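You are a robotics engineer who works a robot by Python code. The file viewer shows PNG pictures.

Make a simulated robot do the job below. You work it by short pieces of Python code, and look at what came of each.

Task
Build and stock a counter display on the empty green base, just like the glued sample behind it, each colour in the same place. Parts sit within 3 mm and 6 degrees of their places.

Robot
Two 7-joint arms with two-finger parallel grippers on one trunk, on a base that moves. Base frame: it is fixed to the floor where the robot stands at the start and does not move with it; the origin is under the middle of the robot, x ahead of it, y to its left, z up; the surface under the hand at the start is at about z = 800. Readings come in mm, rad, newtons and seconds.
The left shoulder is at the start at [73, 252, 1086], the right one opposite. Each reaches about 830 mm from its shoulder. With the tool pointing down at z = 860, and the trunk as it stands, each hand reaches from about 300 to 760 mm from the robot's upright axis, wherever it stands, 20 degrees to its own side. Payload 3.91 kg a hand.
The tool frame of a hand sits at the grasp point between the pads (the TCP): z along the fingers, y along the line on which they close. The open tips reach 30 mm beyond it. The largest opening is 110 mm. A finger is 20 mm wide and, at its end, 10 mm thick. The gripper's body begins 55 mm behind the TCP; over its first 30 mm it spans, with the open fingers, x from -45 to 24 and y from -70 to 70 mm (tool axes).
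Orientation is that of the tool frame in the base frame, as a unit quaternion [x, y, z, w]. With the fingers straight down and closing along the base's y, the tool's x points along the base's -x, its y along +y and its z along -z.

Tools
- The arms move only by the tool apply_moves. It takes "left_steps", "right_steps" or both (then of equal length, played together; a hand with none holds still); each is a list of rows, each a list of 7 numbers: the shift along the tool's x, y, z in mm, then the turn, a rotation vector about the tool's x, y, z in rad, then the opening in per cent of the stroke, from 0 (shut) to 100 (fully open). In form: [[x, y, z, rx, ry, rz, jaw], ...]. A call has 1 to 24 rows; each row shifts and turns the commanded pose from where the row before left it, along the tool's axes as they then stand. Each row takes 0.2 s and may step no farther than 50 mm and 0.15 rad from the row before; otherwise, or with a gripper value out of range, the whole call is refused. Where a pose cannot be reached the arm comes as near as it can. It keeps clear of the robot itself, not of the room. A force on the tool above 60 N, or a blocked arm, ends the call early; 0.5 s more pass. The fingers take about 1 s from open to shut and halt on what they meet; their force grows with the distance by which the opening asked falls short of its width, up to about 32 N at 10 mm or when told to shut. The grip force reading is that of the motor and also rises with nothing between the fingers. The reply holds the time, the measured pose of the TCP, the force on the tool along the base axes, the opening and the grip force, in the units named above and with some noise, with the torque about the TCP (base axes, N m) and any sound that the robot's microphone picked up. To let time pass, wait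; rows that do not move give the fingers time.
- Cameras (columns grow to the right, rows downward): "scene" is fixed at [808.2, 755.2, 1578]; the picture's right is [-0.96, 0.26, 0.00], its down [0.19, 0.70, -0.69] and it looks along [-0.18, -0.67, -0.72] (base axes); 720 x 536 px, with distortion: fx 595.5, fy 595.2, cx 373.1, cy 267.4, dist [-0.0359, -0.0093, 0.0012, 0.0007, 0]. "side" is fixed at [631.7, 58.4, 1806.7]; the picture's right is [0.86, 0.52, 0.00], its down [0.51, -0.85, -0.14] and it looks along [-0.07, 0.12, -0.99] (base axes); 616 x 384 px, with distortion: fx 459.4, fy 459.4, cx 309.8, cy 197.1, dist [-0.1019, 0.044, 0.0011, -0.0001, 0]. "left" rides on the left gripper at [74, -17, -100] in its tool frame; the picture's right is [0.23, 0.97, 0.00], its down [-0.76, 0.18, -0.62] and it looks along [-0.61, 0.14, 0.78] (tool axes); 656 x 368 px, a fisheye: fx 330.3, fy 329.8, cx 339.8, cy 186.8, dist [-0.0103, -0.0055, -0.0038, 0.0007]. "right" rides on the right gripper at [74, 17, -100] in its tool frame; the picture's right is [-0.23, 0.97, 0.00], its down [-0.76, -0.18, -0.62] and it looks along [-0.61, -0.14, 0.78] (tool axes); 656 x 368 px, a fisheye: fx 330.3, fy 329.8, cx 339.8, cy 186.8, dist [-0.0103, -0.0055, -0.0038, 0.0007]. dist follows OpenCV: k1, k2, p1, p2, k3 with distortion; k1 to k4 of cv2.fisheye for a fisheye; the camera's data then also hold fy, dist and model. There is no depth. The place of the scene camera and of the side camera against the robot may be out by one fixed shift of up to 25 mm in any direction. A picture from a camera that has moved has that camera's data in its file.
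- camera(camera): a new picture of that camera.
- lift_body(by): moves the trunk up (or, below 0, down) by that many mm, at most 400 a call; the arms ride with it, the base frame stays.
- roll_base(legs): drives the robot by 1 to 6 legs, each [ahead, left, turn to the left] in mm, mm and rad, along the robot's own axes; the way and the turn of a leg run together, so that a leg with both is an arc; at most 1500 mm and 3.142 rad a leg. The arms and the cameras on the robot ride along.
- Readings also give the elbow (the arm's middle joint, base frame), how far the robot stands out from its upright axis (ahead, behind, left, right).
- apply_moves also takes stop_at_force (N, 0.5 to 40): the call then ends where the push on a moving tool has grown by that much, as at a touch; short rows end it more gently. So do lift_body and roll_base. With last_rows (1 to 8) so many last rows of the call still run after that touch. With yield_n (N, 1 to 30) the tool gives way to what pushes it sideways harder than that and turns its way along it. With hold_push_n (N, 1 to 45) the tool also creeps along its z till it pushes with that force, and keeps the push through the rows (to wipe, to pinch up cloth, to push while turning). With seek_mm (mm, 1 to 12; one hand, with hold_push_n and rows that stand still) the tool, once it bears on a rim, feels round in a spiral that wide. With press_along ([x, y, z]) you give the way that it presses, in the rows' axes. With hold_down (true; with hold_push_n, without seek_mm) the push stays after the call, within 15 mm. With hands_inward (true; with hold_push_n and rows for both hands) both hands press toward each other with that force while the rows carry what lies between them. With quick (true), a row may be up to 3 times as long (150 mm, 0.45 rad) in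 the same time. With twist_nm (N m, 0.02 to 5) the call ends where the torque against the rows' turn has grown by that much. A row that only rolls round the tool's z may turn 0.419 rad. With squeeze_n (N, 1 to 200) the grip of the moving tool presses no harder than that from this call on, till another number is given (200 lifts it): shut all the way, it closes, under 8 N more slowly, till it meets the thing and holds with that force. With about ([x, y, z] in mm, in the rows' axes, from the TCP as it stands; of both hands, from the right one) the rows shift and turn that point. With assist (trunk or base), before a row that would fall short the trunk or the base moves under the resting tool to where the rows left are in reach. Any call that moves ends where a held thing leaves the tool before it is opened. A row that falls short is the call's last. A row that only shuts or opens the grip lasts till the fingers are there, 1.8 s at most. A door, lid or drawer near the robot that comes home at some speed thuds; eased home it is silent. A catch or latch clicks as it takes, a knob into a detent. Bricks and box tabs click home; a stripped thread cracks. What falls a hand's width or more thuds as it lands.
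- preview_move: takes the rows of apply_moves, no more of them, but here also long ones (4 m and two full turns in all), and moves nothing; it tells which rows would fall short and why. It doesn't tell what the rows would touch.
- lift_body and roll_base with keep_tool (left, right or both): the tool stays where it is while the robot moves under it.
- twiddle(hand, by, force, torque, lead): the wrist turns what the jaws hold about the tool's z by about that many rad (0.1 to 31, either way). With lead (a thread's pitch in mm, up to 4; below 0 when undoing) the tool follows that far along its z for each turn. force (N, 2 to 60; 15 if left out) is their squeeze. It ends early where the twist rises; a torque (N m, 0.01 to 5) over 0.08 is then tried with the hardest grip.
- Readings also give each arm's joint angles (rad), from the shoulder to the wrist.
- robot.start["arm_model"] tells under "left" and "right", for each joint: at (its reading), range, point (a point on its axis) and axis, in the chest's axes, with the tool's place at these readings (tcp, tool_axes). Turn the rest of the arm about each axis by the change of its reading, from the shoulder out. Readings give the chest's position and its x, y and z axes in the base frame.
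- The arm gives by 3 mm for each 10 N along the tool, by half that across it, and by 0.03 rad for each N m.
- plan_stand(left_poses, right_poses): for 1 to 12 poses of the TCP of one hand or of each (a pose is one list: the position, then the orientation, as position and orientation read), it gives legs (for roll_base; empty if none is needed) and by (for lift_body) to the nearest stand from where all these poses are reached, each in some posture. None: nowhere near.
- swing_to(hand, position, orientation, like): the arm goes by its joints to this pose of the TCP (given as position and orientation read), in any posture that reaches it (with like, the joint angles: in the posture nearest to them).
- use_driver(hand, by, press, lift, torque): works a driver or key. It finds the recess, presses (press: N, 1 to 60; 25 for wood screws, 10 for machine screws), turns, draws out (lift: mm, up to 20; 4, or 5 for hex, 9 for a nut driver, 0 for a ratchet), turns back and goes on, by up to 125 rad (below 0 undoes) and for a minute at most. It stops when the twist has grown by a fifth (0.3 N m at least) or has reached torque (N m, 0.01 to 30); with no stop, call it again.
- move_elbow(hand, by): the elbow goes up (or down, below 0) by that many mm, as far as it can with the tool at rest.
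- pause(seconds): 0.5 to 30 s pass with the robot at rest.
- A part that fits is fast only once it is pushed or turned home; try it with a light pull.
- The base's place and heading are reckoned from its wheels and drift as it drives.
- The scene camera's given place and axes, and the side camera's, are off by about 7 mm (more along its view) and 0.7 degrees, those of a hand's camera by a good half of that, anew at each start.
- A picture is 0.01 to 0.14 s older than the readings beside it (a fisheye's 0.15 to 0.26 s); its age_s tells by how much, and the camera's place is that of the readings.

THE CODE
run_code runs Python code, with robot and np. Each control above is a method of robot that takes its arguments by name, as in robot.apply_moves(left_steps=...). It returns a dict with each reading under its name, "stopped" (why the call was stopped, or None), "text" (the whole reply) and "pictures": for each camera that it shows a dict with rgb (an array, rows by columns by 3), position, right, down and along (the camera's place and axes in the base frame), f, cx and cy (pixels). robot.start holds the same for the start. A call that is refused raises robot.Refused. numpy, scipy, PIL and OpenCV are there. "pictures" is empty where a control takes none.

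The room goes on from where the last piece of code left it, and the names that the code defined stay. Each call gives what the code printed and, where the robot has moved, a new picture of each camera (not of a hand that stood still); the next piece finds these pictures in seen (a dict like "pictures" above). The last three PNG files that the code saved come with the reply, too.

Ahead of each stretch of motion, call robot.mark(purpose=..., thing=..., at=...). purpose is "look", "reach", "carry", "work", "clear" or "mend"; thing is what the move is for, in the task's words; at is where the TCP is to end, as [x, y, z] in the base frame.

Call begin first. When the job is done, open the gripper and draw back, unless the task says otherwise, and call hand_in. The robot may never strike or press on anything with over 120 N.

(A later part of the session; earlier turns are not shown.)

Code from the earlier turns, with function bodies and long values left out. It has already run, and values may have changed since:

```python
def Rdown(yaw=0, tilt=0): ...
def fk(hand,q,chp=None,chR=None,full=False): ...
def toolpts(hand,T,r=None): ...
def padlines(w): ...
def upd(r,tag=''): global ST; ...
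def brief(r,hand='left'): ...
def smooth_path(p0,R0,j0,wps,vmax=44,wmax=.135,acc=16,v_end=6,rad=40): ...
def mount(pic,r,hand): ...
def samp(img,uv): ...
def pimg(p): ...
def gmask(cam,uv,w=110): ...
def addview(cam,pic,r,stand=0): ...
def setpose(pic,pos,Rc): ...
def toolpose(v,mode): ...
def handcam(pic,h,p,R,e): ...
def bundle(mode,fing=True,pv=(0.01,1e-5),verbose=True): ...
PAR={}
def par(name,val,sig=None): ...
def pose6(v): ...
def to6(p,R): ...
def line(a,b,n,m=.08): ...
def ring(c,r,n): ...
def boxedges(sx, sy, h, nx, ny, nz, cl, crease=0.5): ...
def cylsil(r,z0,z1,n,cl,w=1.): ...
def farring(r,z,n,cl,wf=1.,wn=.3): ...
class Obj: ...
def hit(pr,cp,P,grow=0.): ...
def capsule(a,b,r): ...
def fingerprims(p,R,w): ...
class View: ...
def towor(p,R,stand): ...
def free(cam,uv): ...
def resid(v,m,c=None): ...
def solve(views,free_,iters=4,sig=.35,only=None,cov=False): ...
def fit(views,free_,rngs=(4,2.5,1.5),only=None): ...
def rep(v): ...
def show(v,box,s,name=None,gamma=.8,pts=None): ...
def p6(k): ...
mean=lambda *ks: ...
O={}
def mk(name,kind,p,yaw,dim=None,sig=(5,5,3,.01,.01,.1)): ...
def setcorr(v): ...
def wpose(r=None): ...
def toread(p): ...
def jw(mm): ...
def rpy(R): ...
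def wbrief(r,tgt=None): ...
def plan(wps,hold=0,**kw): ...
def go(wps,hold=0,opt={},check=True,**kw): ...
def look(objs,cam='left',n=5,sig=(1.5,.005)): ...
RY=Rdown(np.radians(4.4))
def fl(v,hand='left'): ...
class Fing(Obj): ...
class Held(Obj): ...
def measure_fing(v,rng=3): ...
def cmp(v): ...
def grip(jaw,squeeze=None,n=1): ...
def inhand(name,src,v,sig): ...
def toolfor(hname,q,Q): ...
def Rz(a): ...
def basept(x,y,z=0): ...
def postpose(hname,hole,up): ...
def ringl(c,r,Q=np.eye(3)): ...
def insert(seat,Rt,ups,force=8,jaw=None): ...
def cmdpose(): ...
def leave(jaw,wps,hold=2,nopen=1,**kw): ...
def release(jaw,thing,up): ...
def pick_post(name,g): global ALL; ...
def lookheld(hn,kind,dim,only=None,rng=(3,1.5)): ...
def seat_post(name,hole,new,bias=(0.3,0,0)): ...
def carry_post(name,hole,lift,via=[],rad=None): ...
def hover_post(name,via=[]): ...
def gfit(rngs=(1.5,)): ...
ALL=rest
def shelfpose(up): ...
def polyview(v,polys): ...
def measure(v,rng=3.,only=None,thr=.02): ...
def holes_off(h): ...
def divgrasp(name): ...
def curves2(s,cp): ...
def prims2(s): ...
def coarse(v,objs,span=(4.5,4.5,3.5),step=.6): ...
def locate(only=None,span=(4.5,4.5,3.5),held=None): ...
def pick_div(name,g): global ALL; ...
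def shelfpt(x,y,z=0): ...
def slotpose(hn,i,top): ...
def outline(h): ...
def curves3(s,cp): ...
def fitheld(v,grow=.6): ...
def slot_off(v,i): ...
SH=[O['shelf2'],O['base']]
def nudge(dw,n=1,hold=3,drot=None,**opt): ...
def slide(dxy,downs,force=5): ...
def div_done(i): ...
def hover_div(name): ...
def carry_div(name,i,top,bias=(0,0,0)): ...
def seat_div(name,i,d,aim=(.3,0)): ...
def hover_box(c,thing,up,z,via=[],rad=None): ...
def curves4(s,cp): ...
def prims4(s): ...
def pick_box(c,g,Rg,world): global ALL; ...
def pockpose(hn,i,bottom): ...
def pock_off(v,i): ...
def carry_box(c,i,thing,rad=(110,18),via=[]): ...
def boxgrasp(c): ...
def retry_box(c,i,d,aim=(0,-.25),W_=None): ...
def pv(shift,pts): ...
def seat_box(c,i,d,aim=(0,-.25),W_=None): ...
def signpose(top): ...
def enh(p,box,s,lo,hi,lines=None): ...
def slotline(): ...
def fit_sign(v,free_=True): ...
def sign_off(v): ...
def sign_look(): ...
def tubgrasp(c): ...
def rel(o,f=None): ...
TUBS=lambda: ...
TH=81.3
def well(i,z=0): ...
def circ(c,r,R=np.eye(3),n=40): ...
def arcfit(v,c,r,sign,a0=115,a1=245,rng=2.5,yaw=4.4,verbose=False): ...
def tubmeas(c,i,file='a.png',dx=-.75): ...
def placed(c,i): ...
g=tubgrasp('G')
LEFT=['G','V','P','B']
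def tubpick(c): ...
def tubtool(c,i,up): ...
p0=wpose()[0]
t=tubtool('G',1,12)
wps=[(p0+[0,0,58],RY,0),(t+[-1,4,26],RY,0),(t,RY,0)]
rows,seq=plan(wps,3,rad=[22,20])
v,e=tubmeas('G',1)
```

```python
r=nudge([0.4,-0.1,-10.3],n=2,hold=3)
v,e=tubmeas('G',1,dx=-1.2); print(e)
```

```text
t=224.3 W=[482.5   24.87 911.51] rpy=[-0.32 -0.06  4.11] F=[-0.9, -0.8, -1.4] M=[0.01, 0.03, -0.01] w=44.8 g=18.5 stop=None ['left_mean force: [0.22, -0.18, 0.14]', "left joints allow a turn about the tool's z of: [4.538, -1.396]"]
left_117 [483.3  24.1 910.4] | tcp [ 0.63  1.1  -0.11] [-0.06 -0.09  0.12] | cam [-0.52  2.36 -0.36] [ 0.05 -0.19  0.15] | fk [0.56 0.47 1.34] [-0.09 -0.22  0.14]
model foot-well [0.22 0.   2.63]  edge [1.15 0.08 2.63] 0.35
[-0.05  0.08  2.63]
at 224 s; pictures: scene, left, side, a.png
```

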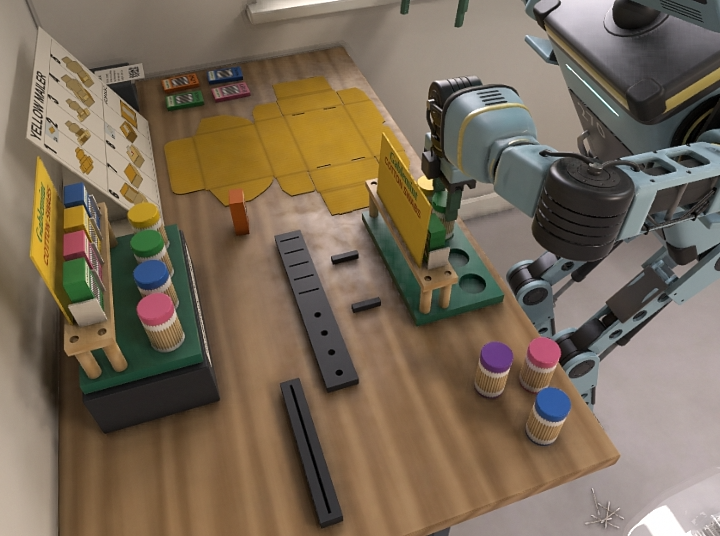

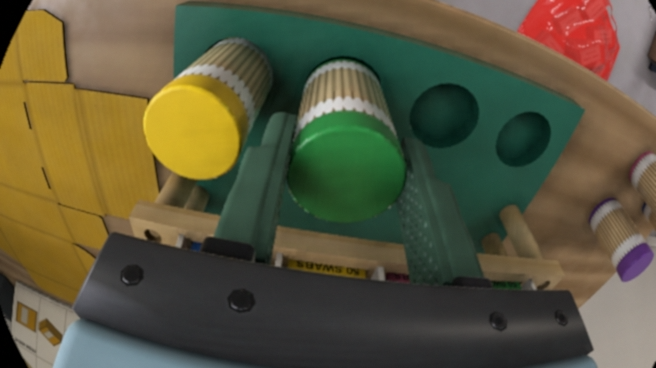

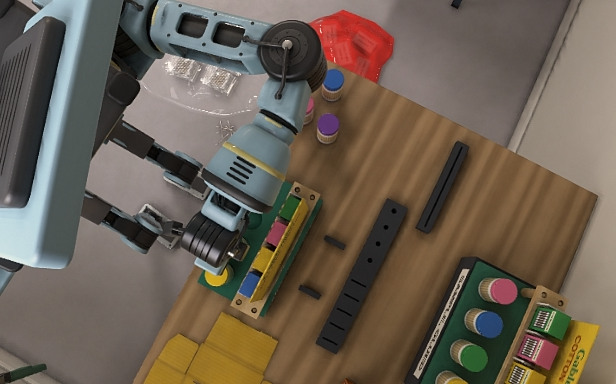

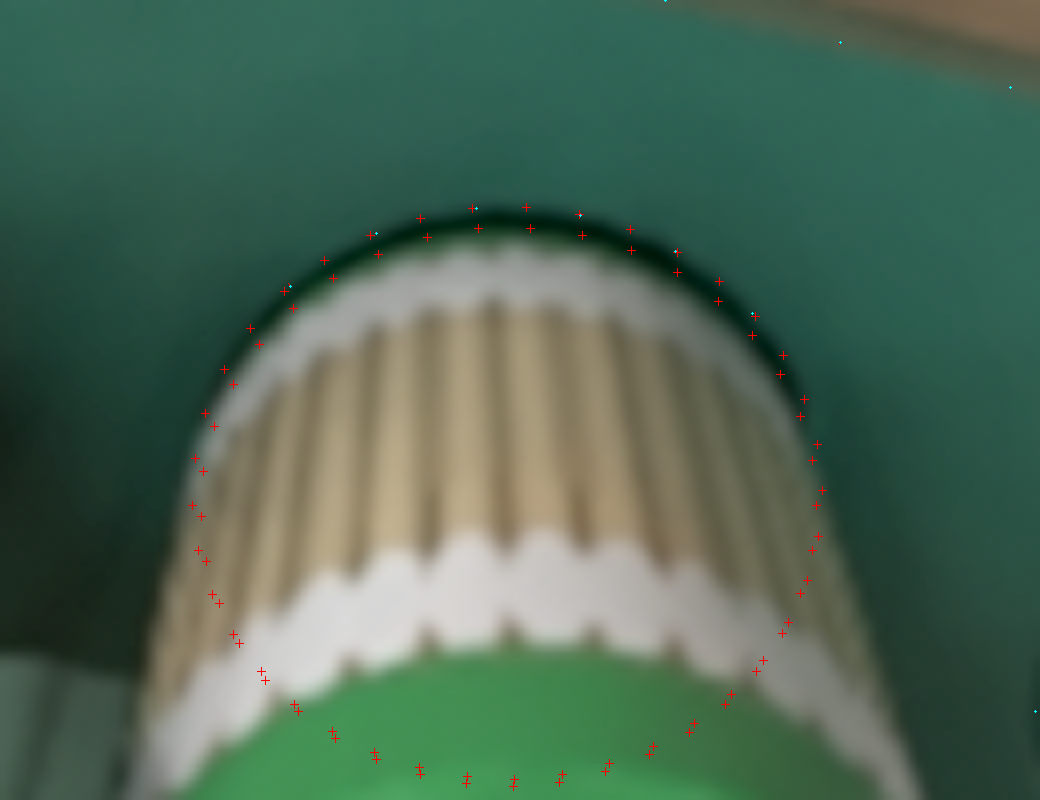

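```python
r=slide([0,0],[2,5,8,11,13.5,15.2],force=5)
v=locate(only=SH,held=('hG','tub','tub'))
h=Held('hG','tub','tub',v); print(rel(h))
```

```text
t=226.3 W=[482.99  23.75 897.64] rpy=[-0.29 -0.07  4.06] F=[0.9, 0.4, 0.4] M=[0.05, 0.03, -0.03] w=44.8 g=18.6 stop=stopped in row 6 (left hand): the force on the tool changed by as much as was asked; the commanded pose now lies on the row's line, as far along as the tool got ["left joints allow a turn about the tool's z of: [4.538, -1.396]", "stopped in row 6 (left hand): the force on the tool changed by as much as was asked; the commanded pose now lies on the row's line, as far along as the tool got"]
left_118 [483.4  23.9 898.3] | tcp [1.04 1.23 0.52] [-0.01 -0.    0.05] | cam [-1.45  1.68 -0.04] [ 0.04 -0.12 -0.08] | fk [0.32 0.45 0.56] [-0.03 -0.07  0.09]
[-83.01 -32.39  71.76  -0.51  -0.14  -5.06]
at 226 s; pictures: scene, left, side
```

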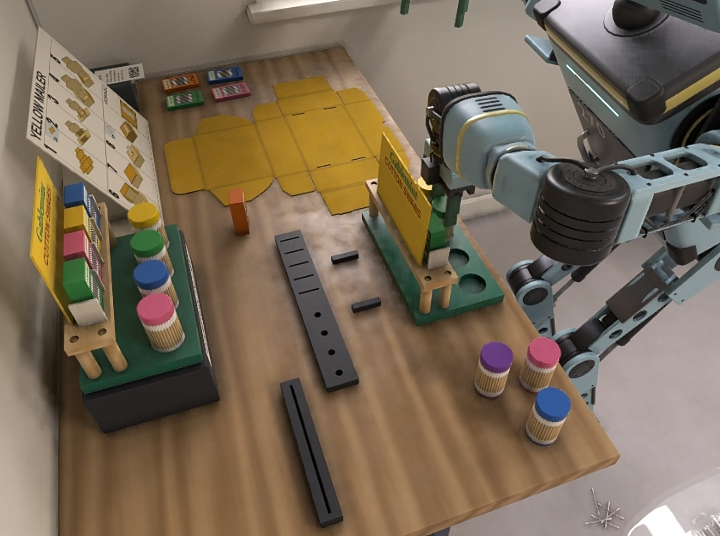

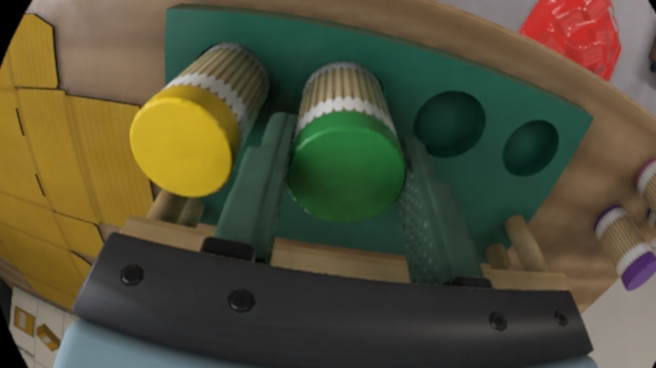

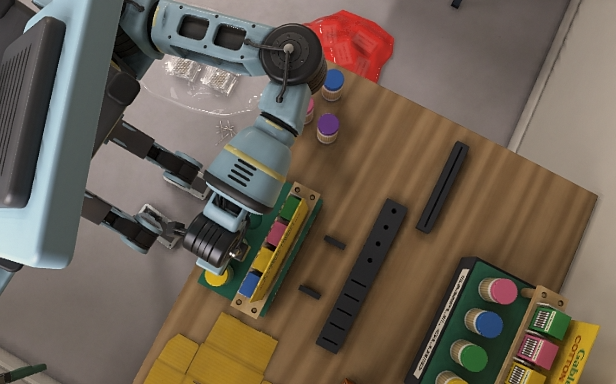

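```python
placed('G',1)
r=release(jw(53),'green tub',50)
p0=wpose()[0]; g=tubgrasp('B')
robot.mark(purpose='reach',thing='blue tub',at=toread(g))
wps=[(p0+[0,0,54],RY,jw(53)),(np.r_[basept(-88,140)[:2],955],RY,jw(57)),(np.r_[g[:2]+[0,-22],955],RY,jw(57)),(g+[0,0,42],RY,jw(57))]
rows,seq=plan(wps,3,rad=[18,60,22])
for s in seq: print(s[0].round(0),end=' ')
r=go(wps,hold=3,rad=[18,60,22])
v=locate(only=[O['tub'+c] for c in LEFT]+SH)
print(wpose()[0]-g)
show(v,(0,0,656,368),2,'a.png')
```

```text
t=226.9 W=[483.39  23.98 898.17] rpy=[-0.23  0.    3.99] F=[-0.2, -0.2, 0.1] M=[0.03, -0.03, -0.02] w=52.6 g=0.0 stop=None ['left_mean force: [-0.16, 0.06, 0.28]', "left joints allow a turn about the tool's z of: [4.538, -1.396]"]
[483.  24. 912.] [483.  25. 940.] [480.  60. 953.] [475. 102. 953.] [471. 145. 954.] [468. 187. 955.] [468. 230. 955.] [469. 273. 955.] [471. 316. 955.] [473. 358. 955.] [475. 399. 954.] [475. 423. 939.] [475. 432. 929.] [475. 432. 929.] [475. 432. 929.] [475. 432. 929.] t=230.2 W=[475.79 430.66 929.67] rpy=[ 0.22 -0.01  4.45] F=[-0.2, 0.2, 0.2] M=[0.0, 0.01, 0.0] w=56.6 g=0.0 stop=None ['left_mean force: [0.23, 0.07, 0.14]', "left joints allow a turn about the tool's z of: [3.665, -2.269]"]
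   miss [ 0.7  -1.34  0.67] [0.22 0.01 0.05] q [2.274, 1.428, -1.634, 2.018, 1.63, -1.651, 0.665]
left_119 [474.6 432.5 929. ] | tcp [-0.13  3.03 -0.12] [-0.11 -0.15  0.17] | cam [-1.77  2.13 -0.52] [-0.05 -0.11  0.03] | fk [-0.35  0.72  0.1 ] [-0.15 -0.03  0.21]
[-0.47  0.46 42.03]
at 230 s; pictures: scene, left, side, a.png
```

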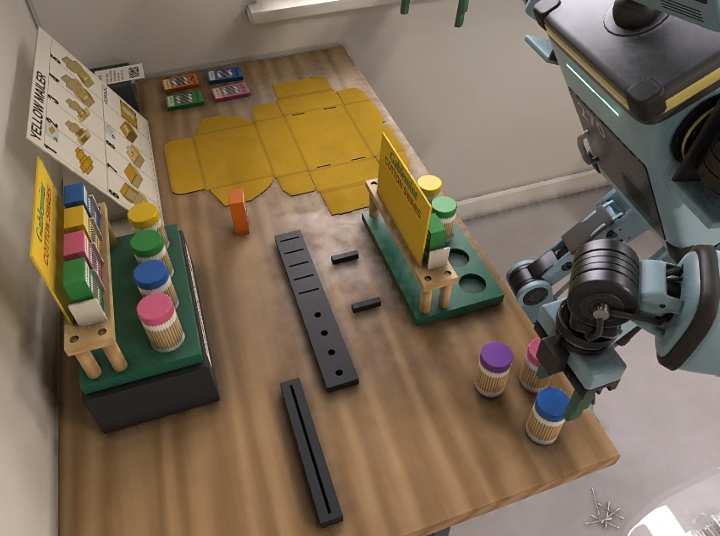

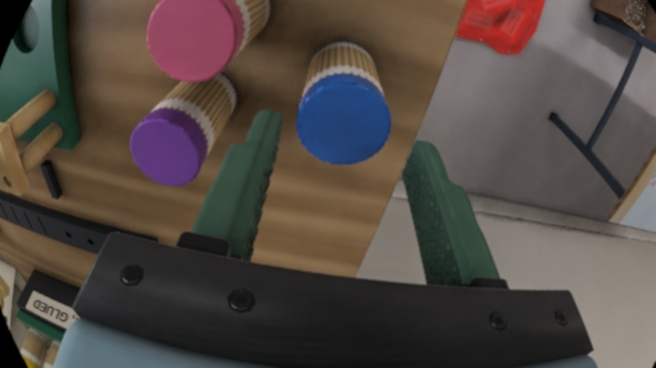

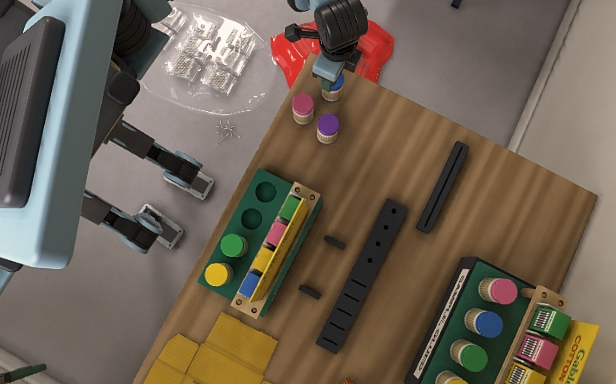

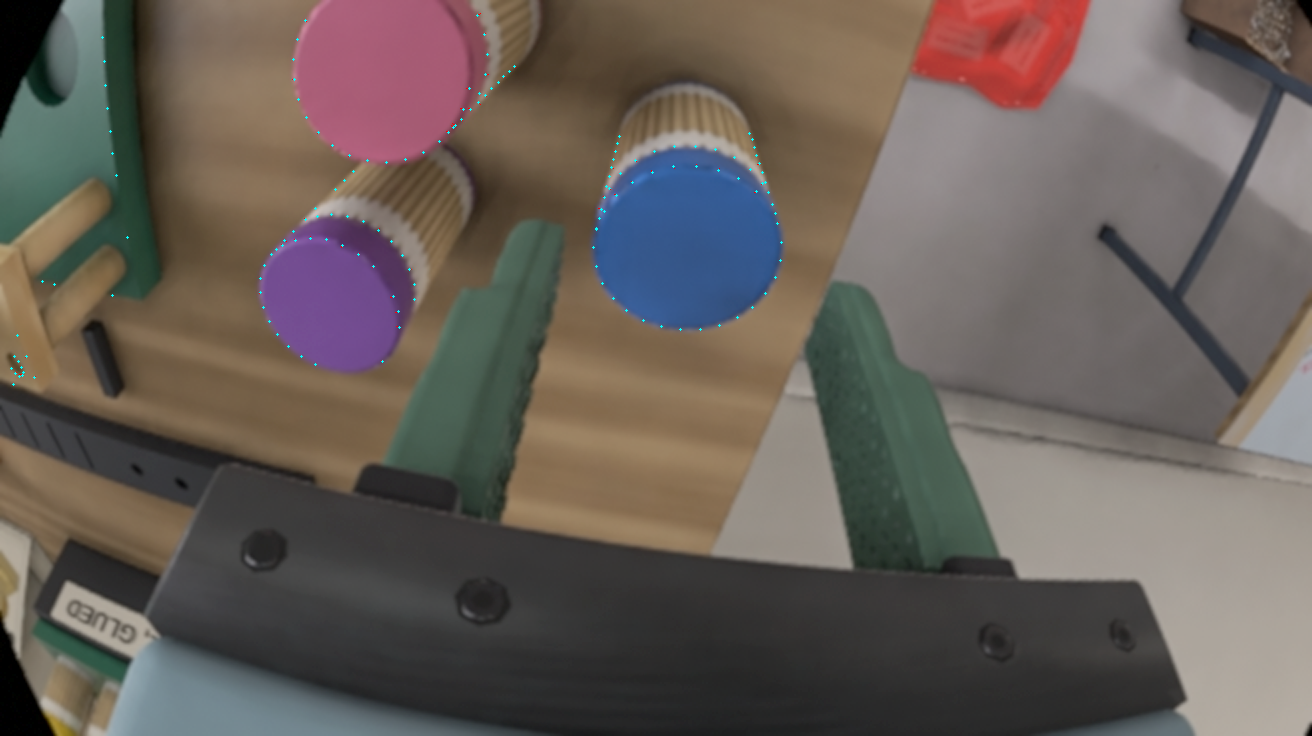

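```python
v=tubpick('B')
```

```text
t=231.3 W=[472.62 431.26 888.13] rpy=[-0.23  0.1   4.45] F=[0.2, -0.3, -0.2] M=[-0.02, 0.02, 0.03] w=56.6 g=0.1 stop=None ["left joints allow a turn about the tool's z of: [3.665, -2.269]"]
   miss [-2.47 -0.74  0.13] [-0.24  0.08  0.05] q [2.187, 1.435, -1.669, 2.028, 1.573, -1.546, 0.667]
t=232.1 W=[472.62 431.46 888.03] rpy=[-0.23  0.1   4.45] F=[-0.3, -0.1, 0.5] M=[-0.02, -0.02, 0.01] w=44.5 g=18.6 stop=None ['left_mean force: [-0.12, -0.15, 0.09]', "left joints allow a turn about the tool's z of: [3.665, -2.269]"]
left_120 [473.  430.5 887.6] | tcp [ 0.25  2.11 -0.52] [-0.09 -0.09  0.24] | cam [-2.04  1.14 -0.73] [0.05 0.07 0.05] | fk [-0.86 -0.18  0.31] [-0.09  0.08 -0.01]
prior [ 2.2   1.32 -5.27  0.   -0.   -0.08] fit [ 2.35  0.59 -5.21 -0.07 -0.21 -4.52]
at 232 s; pictures: scene, left, side, a.png
```

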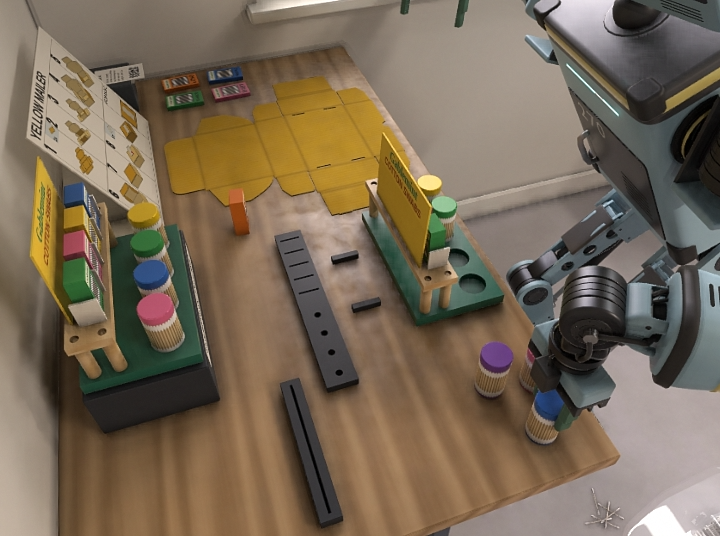

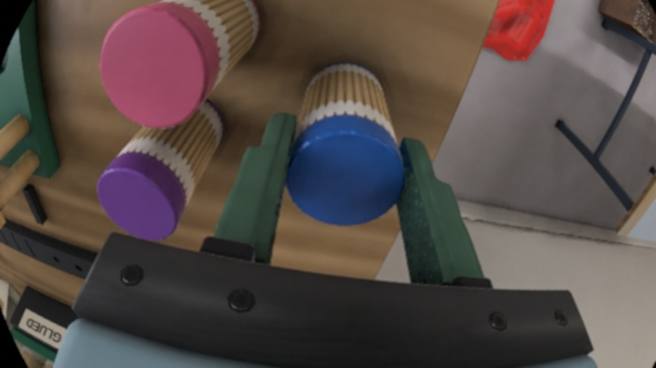

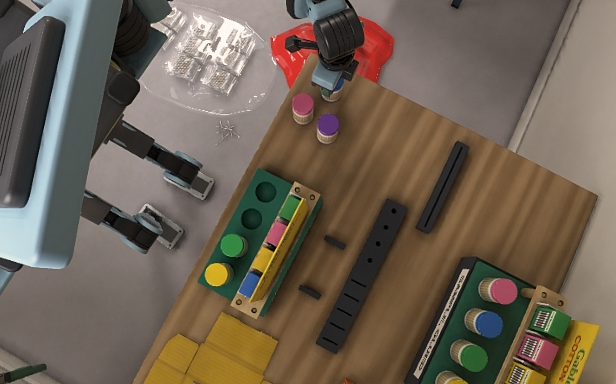

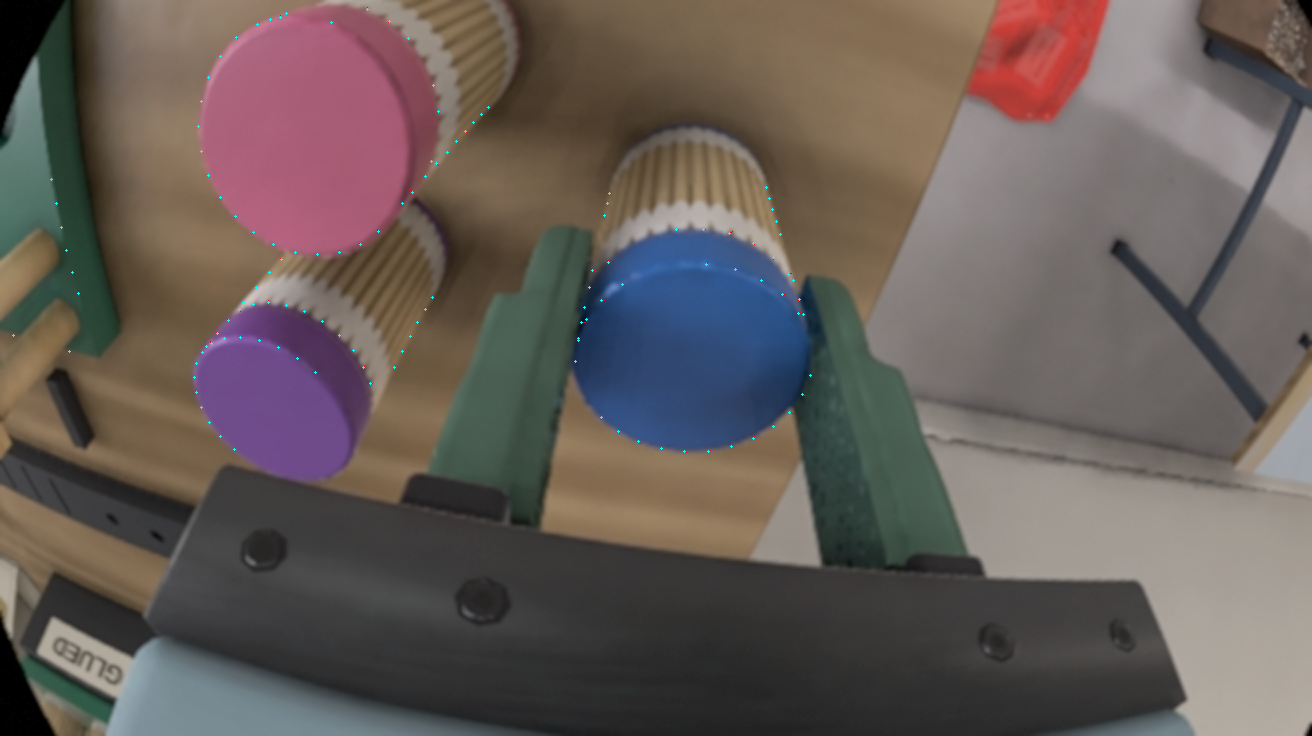

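```python
PAR['hB'][1]=0.1; PAR['hB'][3:5]=np.radians([-.27,-.1])
p0=wpose()[0]; t=tubtool('B',2,12)
robot.mark(purpose='carry',thing='blue tub',at=toread(tubtool('B',2,-10)))
wps=[(p0+[0,0,108],RY,0),(np.r_[468,275,p0[2]+108],RY,0),(t+[-2,5,28],RY,0),(t,RY,0)]
rows,seq=plan(wps,3,rad=[22,40,20])
for s in seq: print(s[0].round(0),end=' ')
r=go(wps,hold=3,rad=[22,40,20])
v,e=tubmeas('B',2,dx=-1.1); print(e)
```

```text
[473. 431. 901.] [473. 431. 930.] [473. 431. 971.] [472. 404. 996.] [471. 361. 996.] [469. 318. 996.] [469. 276. 993.] [469. 234. 985.] [471. 192. 974.] [472. 151. 963.] [474. 111. 952.] [476.  92. 933.] [477.  89. 919.] [477.  89. 919.] [477.  89. 919.] [477.  89. 919.] t=235.4 W=[474.73  90.44 918.13] rpy=[ 0.13 -0.09  4.29] F=[-0.2, -0.3, -0.5] M=[0.0, 0.01, -0.02] w=44.5 g=18.5 stop=None ['left_mean force: [0.21, 0.09, -0.84]', "left joints allow a turn about the tool's z of: [4.538, -1.396]"]
   miss [-1.83  1.2  -1.32] [ 0.14 -0.08 -0.11] q [2.286, 0.524, -1.684, 2.051, 1.696, -1.484, 1.583]
left_121 [475.2  89.1 918.9] | tcp [0.73 0.78 0.21] [-0.08 -0.06  0.24] | cam [-0.31  1.34 -0.52] [-0.01 -0.16  0.11] | fk [0.88 1.77 1.22] [-0.13 -0.1   0.12]
model foot-well [-1.28  0.1  11.41]  edge [-0.69  1.19 11.41] 0.35
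[-1.79  1.19 11.41]
at 235 s; pictures: scene, left, side, a.png
```

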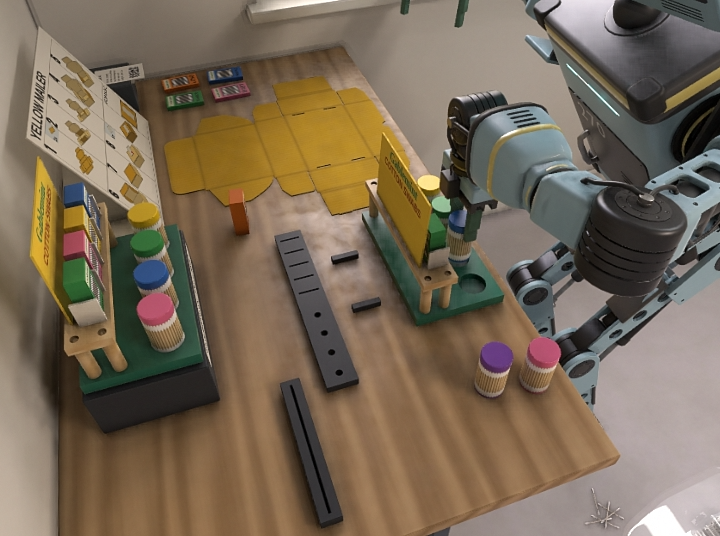

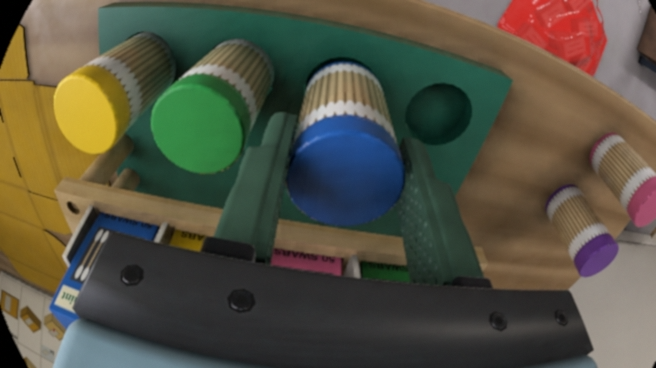

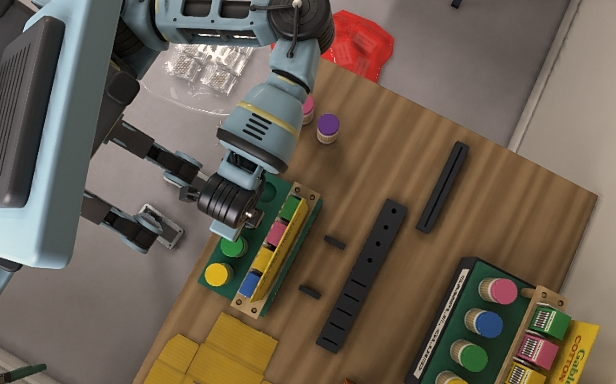

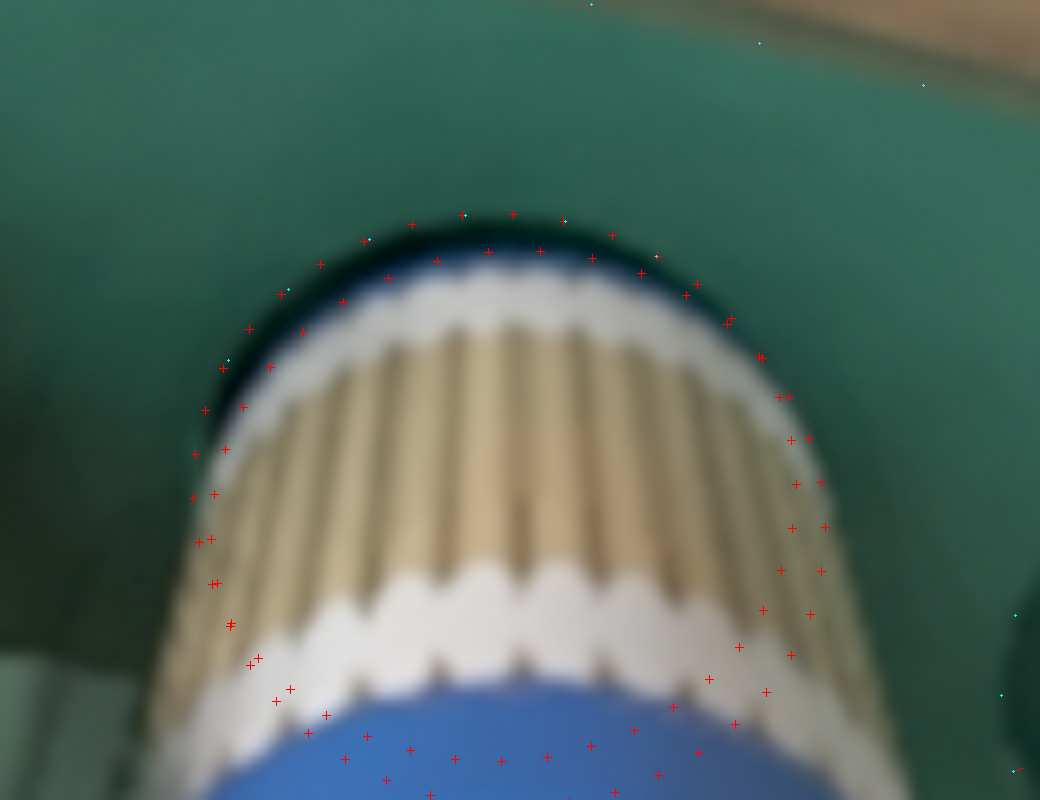

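```python
r=nudge([1.25,-0.75,-8.4],n=2,hold=3)
v,e=tubmeas('B',2,dx=-1.1); print(e)
```

```text
t=236.5 W=[477.61  87.52 911.26] rpy=[ 0.15 -0.06  4.3 ] F=[0.7, 0.2, -0.4] M=[0.02, 0.01, -0.01] w=44.5 g=18.8 stop=None ['left_mean force: [-0.48, -0.04, -0.25]', "left joints allow a turn about the tool's z of: [4.538, -1.396]"]
left_122 [477.9  88.2 910.8] | tcp [ 1.04  1.49 -0.28] [-0.11 -0.13  0.19] | cam [-0.8   2.08  0.8 ] [-0.06 -0.16  0.03] | fk [0.37 2.51 0.92] [-0.03 -0.1   0.1 ]
model foot-well [ 1.54 -0.85  3.32]  edge [2.1  0.37 3.32] 0.38
[1.   0.37 3.32]
at 237 s; pictures: scene, left, side, a.png
```

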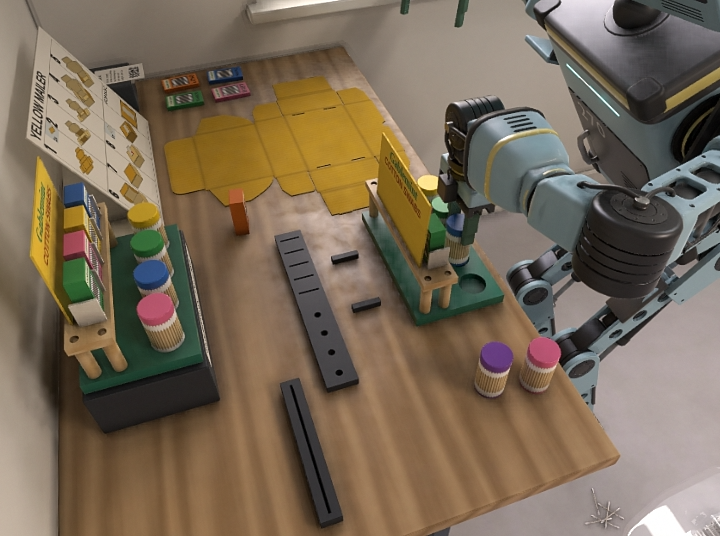

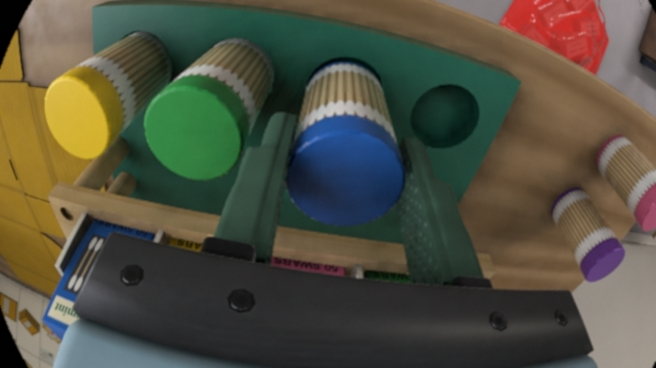

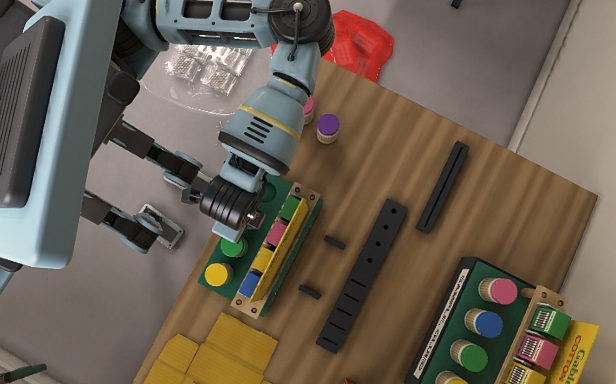

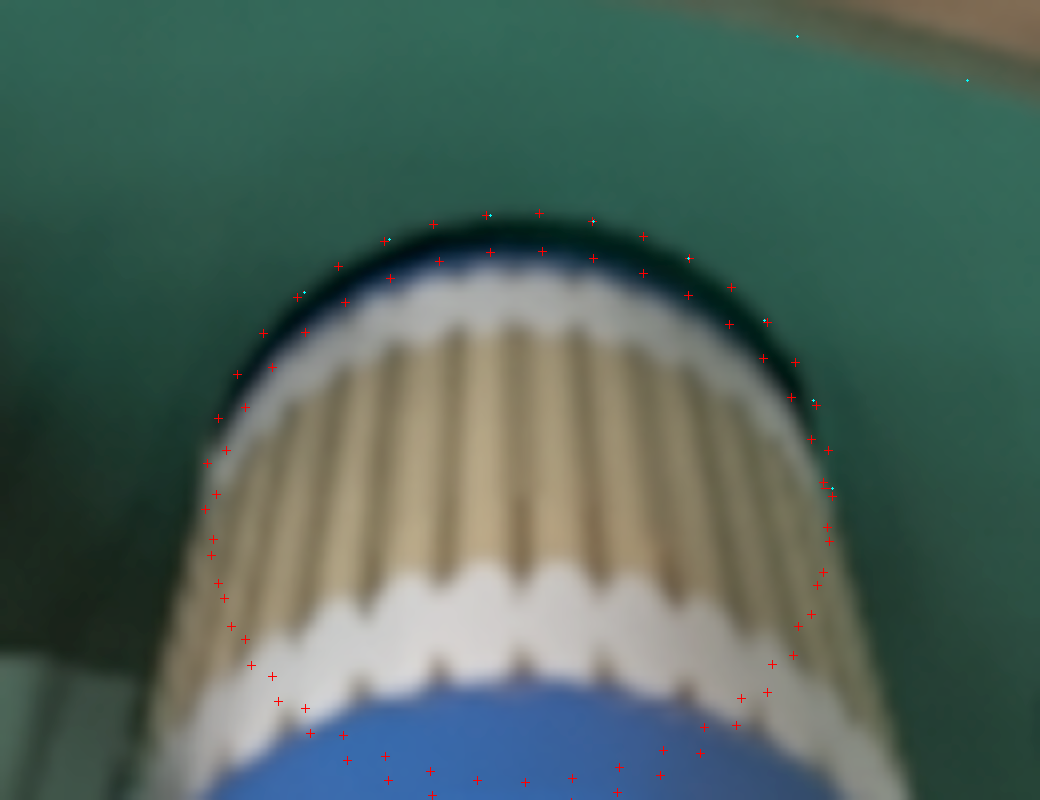

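```python
r=slide([-0.45,-0.03],[1,3,6,9,12,14.2,15.9],force=5)
v=locate(only=SH,held=('hB','tub','tub'))
h=Held('hB','tub','tub',v); print(rel(h))
```

```text
t=238.6 W=[477.62  89.42 897.66] rpy=[ 0.11 -0.13  4.24] F=[0.7, -0.6, 0.1] M=[0.01, -0.01, 0.02] w=44.5 g=18.7 stop=stopped in row 7 (left hand): the force on the tool changed by as much as was asked; the commanded pose now lies on the row's line, as far along as the tool got ["left joints allow a turn about the tool's z of: [4.538, -1.396]", "stopped in row 7 (left hand): the force on the tool changed by as much as was asked; the commanded pose now lies on the row's line, as far along as the tool got"]
left_123 [477.5  89.  897.9] | tcp [0.95 1.1  0.  ] [-0.11 -0.04  0.2 ] | cam [-0.26  1.73  0.35] [-0.   -0.03 -0.  ] | fk [0.47 2.44 0.67] [-0.02 -0.06  0.13]
[-82.19  33.11  71.8   -0.15  -0.14  -4.66]
at 239 s; pictures: scene, left, side
```

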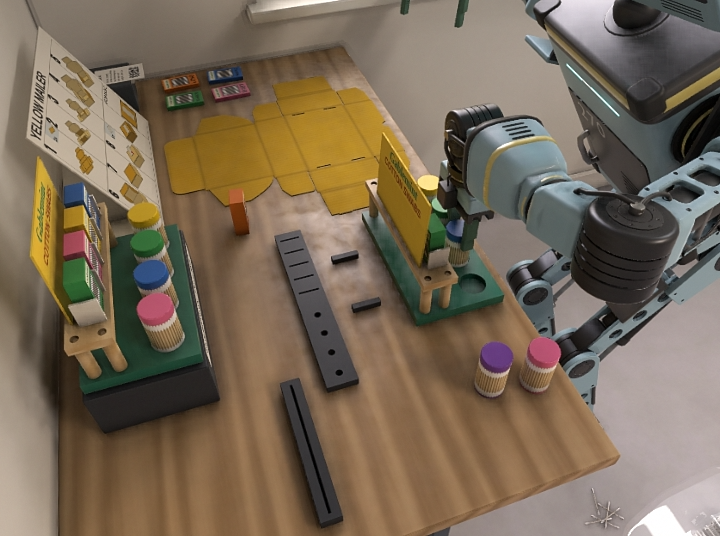

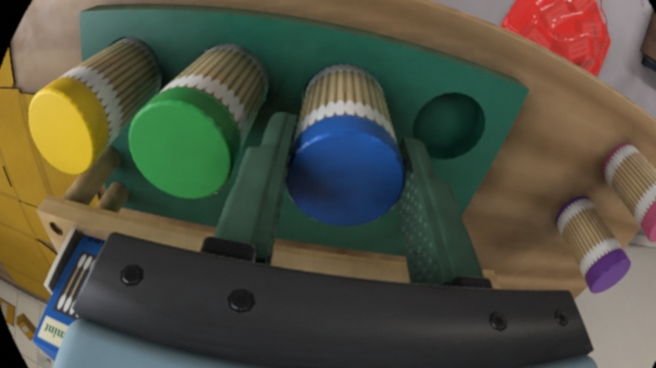

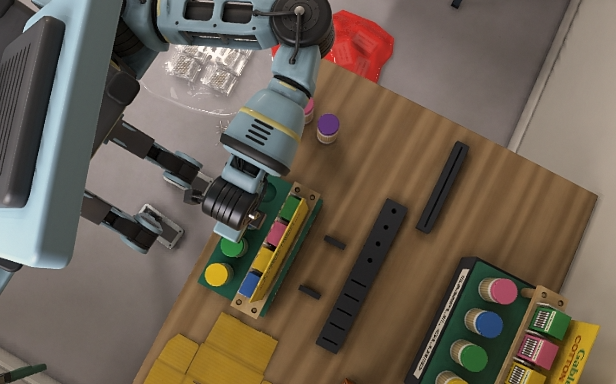

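```python
placed('B',2)
r=release(jw(53),'blue tub',50)
p0=wpose()[0]; g=tubgrasp('P')
robot.mark(purpose='reach',thing='pink tub',at=toread(g))
wps=[(p0+[0,0,54],RY,jw(53)),(np.r_[g[:2]+[3,-24],953],RY,jw(57)),(g+[0,0,42],RY,jw(57))]
rows,seq=plan(wps,3,rad=[18,22])
for s in seq: print(s[0].round(0),end=' ')
r=go(wps,hold=3,rad=[18,22])
v=locate(only=[O['tub'+c] for c in LEFT]+SH)
print(wpose()[0]-g)
show(v,(0,0,656,368),2,'a.png')
```

```text
t=239.2 W=[477.43  88.94 897.85] rpy=[ 0.12 -0.04  4.26] F=[-0.4, -0.6, -0.5] M=[-0.03, 0.0, -0.05] w=53.4 g=0.0 stop=None ['left_mean force: [-0.26, 0.32, -0.13]', "left joints allow a turn about the tool's z of: [4.538, -1.396]"]
[477.  89. 910.] [477.  89. 937.] [474. 119. 952.] [470. 160. 952.] [465. 200. 952.] [461. 241. 953.] [456. 282. 953.] [452. 320. 951.] [449. 342. 938.] [448. 351. 929.] [448. 351. 929.] [448. 351. 929.] [448. 351. 929.] t=241.9 W=[449.01 352.16 928.95] rpy=[ 0.12 -0.04  4.26] F=[-0.8, 0.3, 0.1] M=[0.02, 0.01, 0.02] w=57.6 g=0.0 stop=None ['left_mean force: [-0.05, -0.38, -0.19]', "left joints allow a turn about the tool's z of: [3.84, -1.92]"]
   miss [ 0.64  0.94 -0.05] [ 0.12 -0.03 -0.14] q [2.258, 1.342, -1.618, 2.225, 1.656, -1.632, 0.955]
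left_124 [447.7 351.9 928.7] | tcp [-0.39  0.89 -0.2 ] [-0.23 -0.22  0.28] | cam [-1.75  0.86 -1.01] [-0.17 -0.18  0.11] | fk [ 0.2   1.03 -1.43] [-0.24 -0.24  0.16]
[-0.69  0.73 41.75]
at 242 s; pictures: scene, left, side, a.png
```

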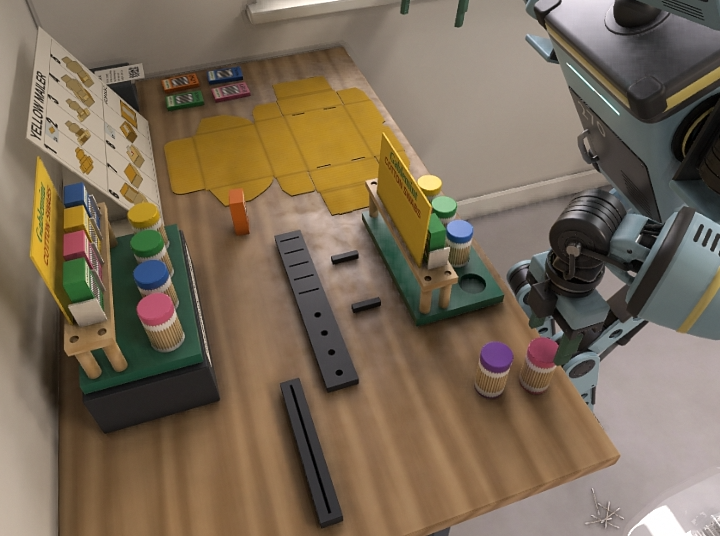

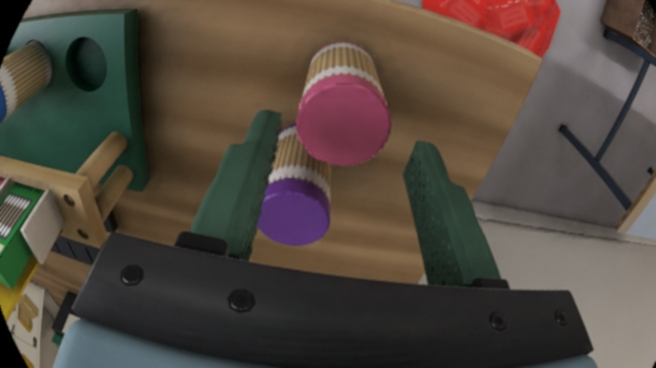

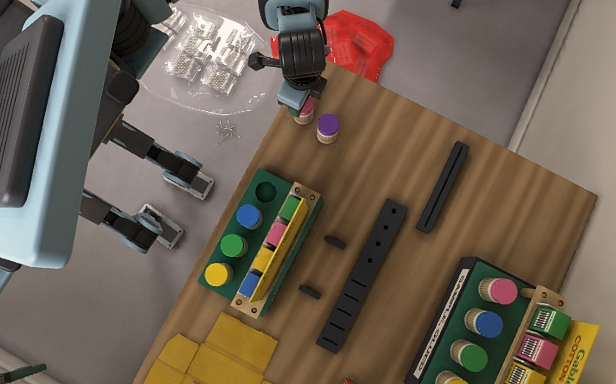

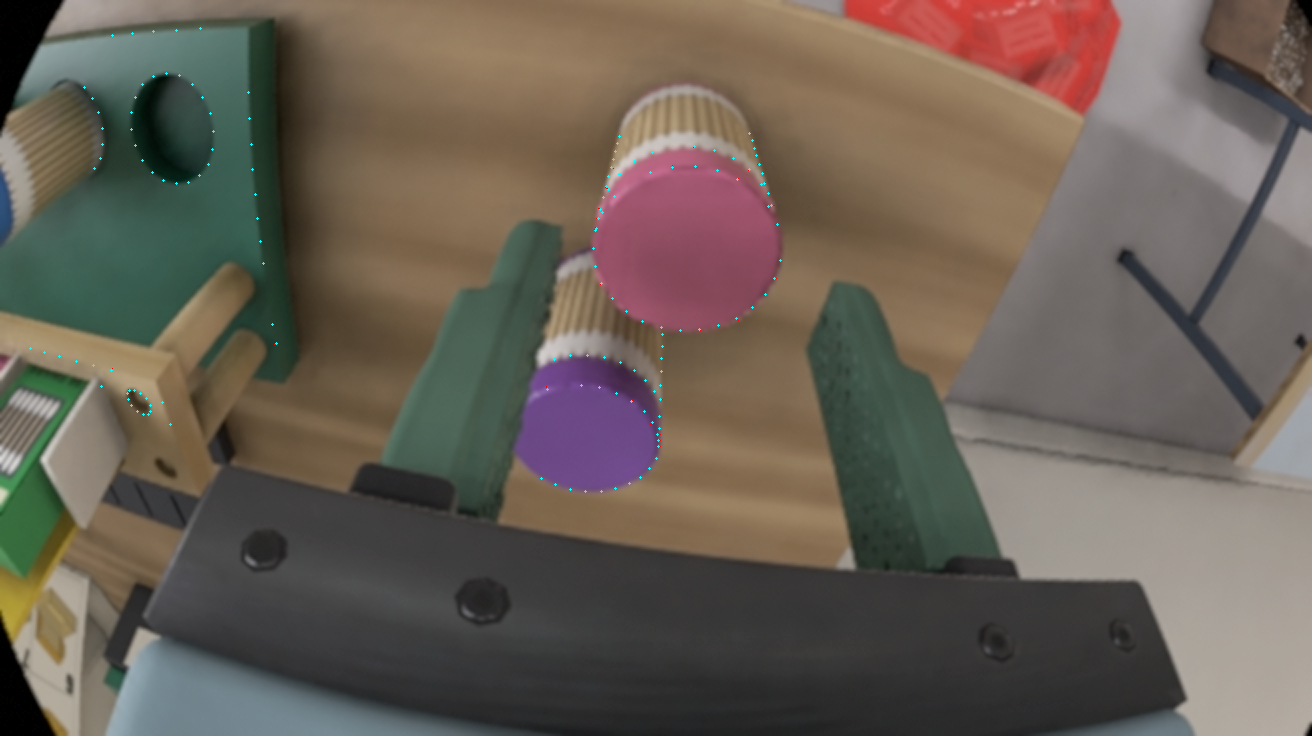

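```python
v=tubpick('P')
```

```text
t=242.9 W=[447.18 349.65 887.55] rpy=[-0.02 -0.32  4.34] F=[-1.4, 0.1, 0.5] M=[0.01, 0.01, -0.03] w=57.6 g=0.0 stop=None ["left joints allow a turn about the tool's z of: [3.84, -1.92]"]
   miss [-1.19 -1.57 -0.45] [ 0.01 -0.32 -0.06] q [2.262, 1.342, -1.754, 2.232, 1.574, -1.524, 0.958]
t=244.0 W=[447.19 349.45 887.55] rpy=[0.   0.25 4.34] F=[-0.1, 0.7, -0.1] M=[0.01, -0.04, -0.03] w=43.5 g=18.5 stop=None ['left_mean force: [-0.19, -0.1, 0.33]', "left joints allow a turn about the tool's z of: [3.84, -1.92]"]
left_125 [448.9 350.9 888.2] | tcp [1.38 2.38 0.46] [-0.07 -0.1   0.08] | cam [-0.24  1.7  -1.07] [ 0.02  0.04 -0.13] | fk [ 1.02  0.54 -0.26] [-0.13  0.05  0.02]
prior [-0.52  0.3  -6.03 -0.   -0.01 -0.07] fit [-0.15  0.12 -5.39 -0.31 -0.4  -4.13]
at 244 s; pictures: scene, left, side, a.png
```

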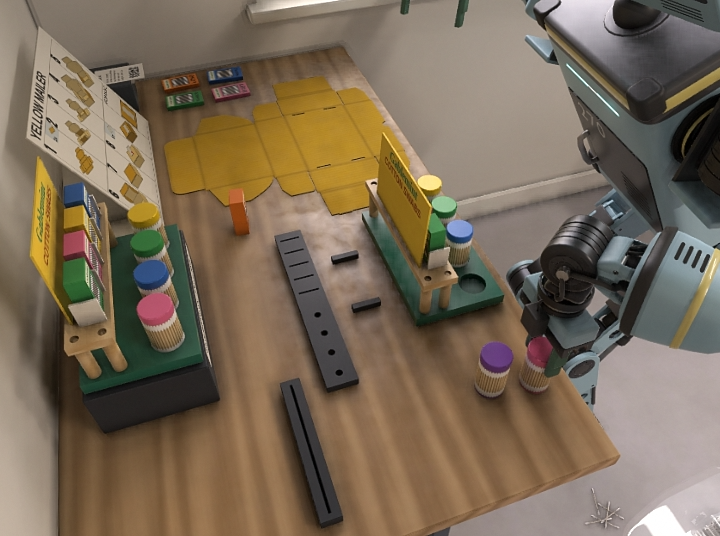

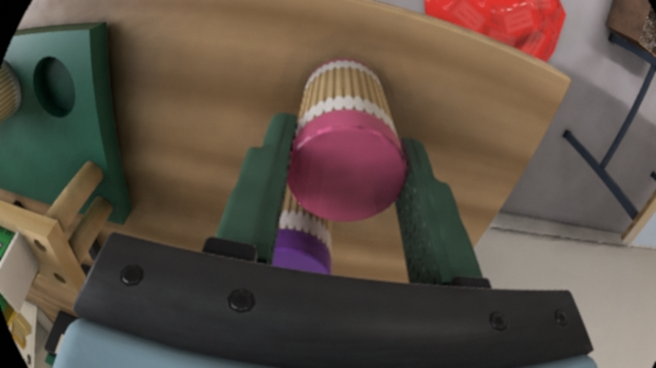

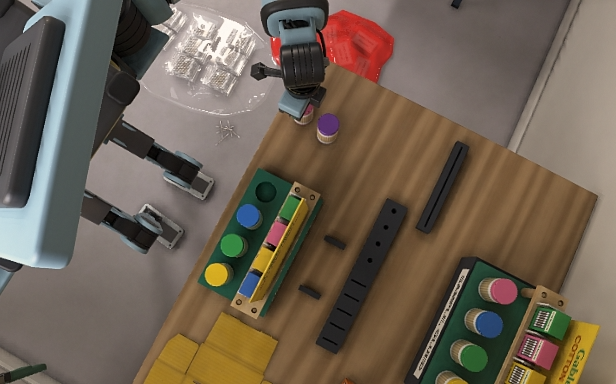

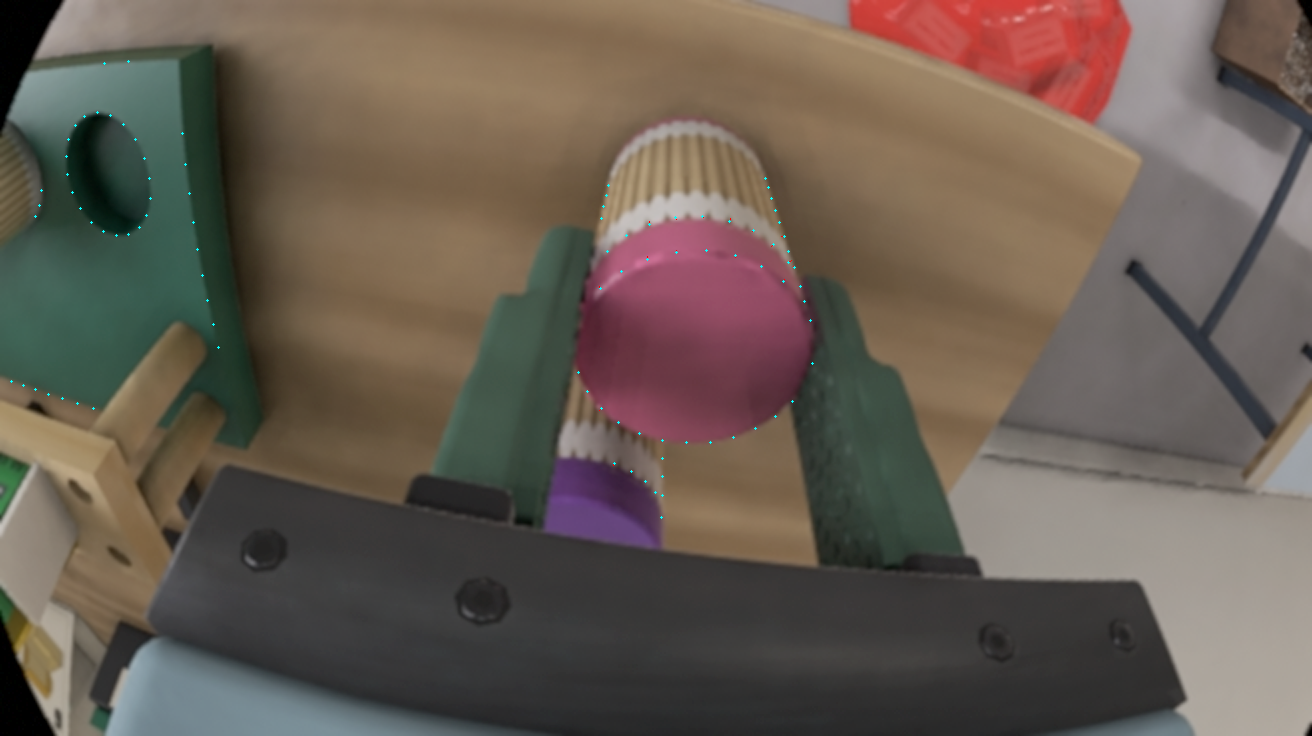

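```python
PAR['hP'][3:5]=np.radians([-.2,-.15])
p0=wpose()[0]; t=tubtool('P',3,12)
robot.mark(purpose='carry',thing='pink tub',at=toread(tubtool('P',3,-10)))
wps=[(p0+[0,0,58],RY,0),(t+[-1,4,26],RY,0),(t+[.7,0,0],RY,0)]
rows,seq=plan(wps,3,rad=[22,20])
for s in seq: print(s[0].round(0),end=' ')
r=go(wps,hold=3,rad=[22,20])
v,e=tubmeas('P',3,dx=-1.0); print(e)
```

```text
[449. 351. 900.] [449. 351. 924.] [452. 328. 946.] [457. 289. 946.] [462. 250. 946.] [466. 211. 946.] [471. 175. 945.] [474. 157. 931.] [475. 155. 920.] [475. 155. 920.] [475. 155. 920.] [475. 155. 920.] t=246.5 W=[476.48 156.61 921.01] rpy=[0.15 0.01 4.82] F=[0.2, -0.9, -0.7] M=[0.01, 0.01, -0.02] w=43.5 g=18.5 stop=None ['left_mean force: [0.06, -0.28, -0.29]', "left joints allow a turn about the tool's z of: [4.363, -1.571]"]
   miss [1.84 1.5  1.37] [0.15 0.03 0.42] q [2.302, 0.73, -1.684, 2.135, 1.698, -1.51, 1.473]
left_126 [475.9 155.  921.1] | tcp [0.8  0.72 0.58] [-0.04 -0.12  0.16] | cam [-1.24  1.01 -0.44] [ 0.1  -0.09  0.16] | fk [ 0.73  0.22 -0.23] [ 0.04 -0.09  0.17]
model foot-well [ 1.97  0.13 13.49]  edge [ 2.63  0.17 13.49] 0.33
[ 1.63  0.17 13.49]
at 247 s; pictures: scene, left, side, a.png
```

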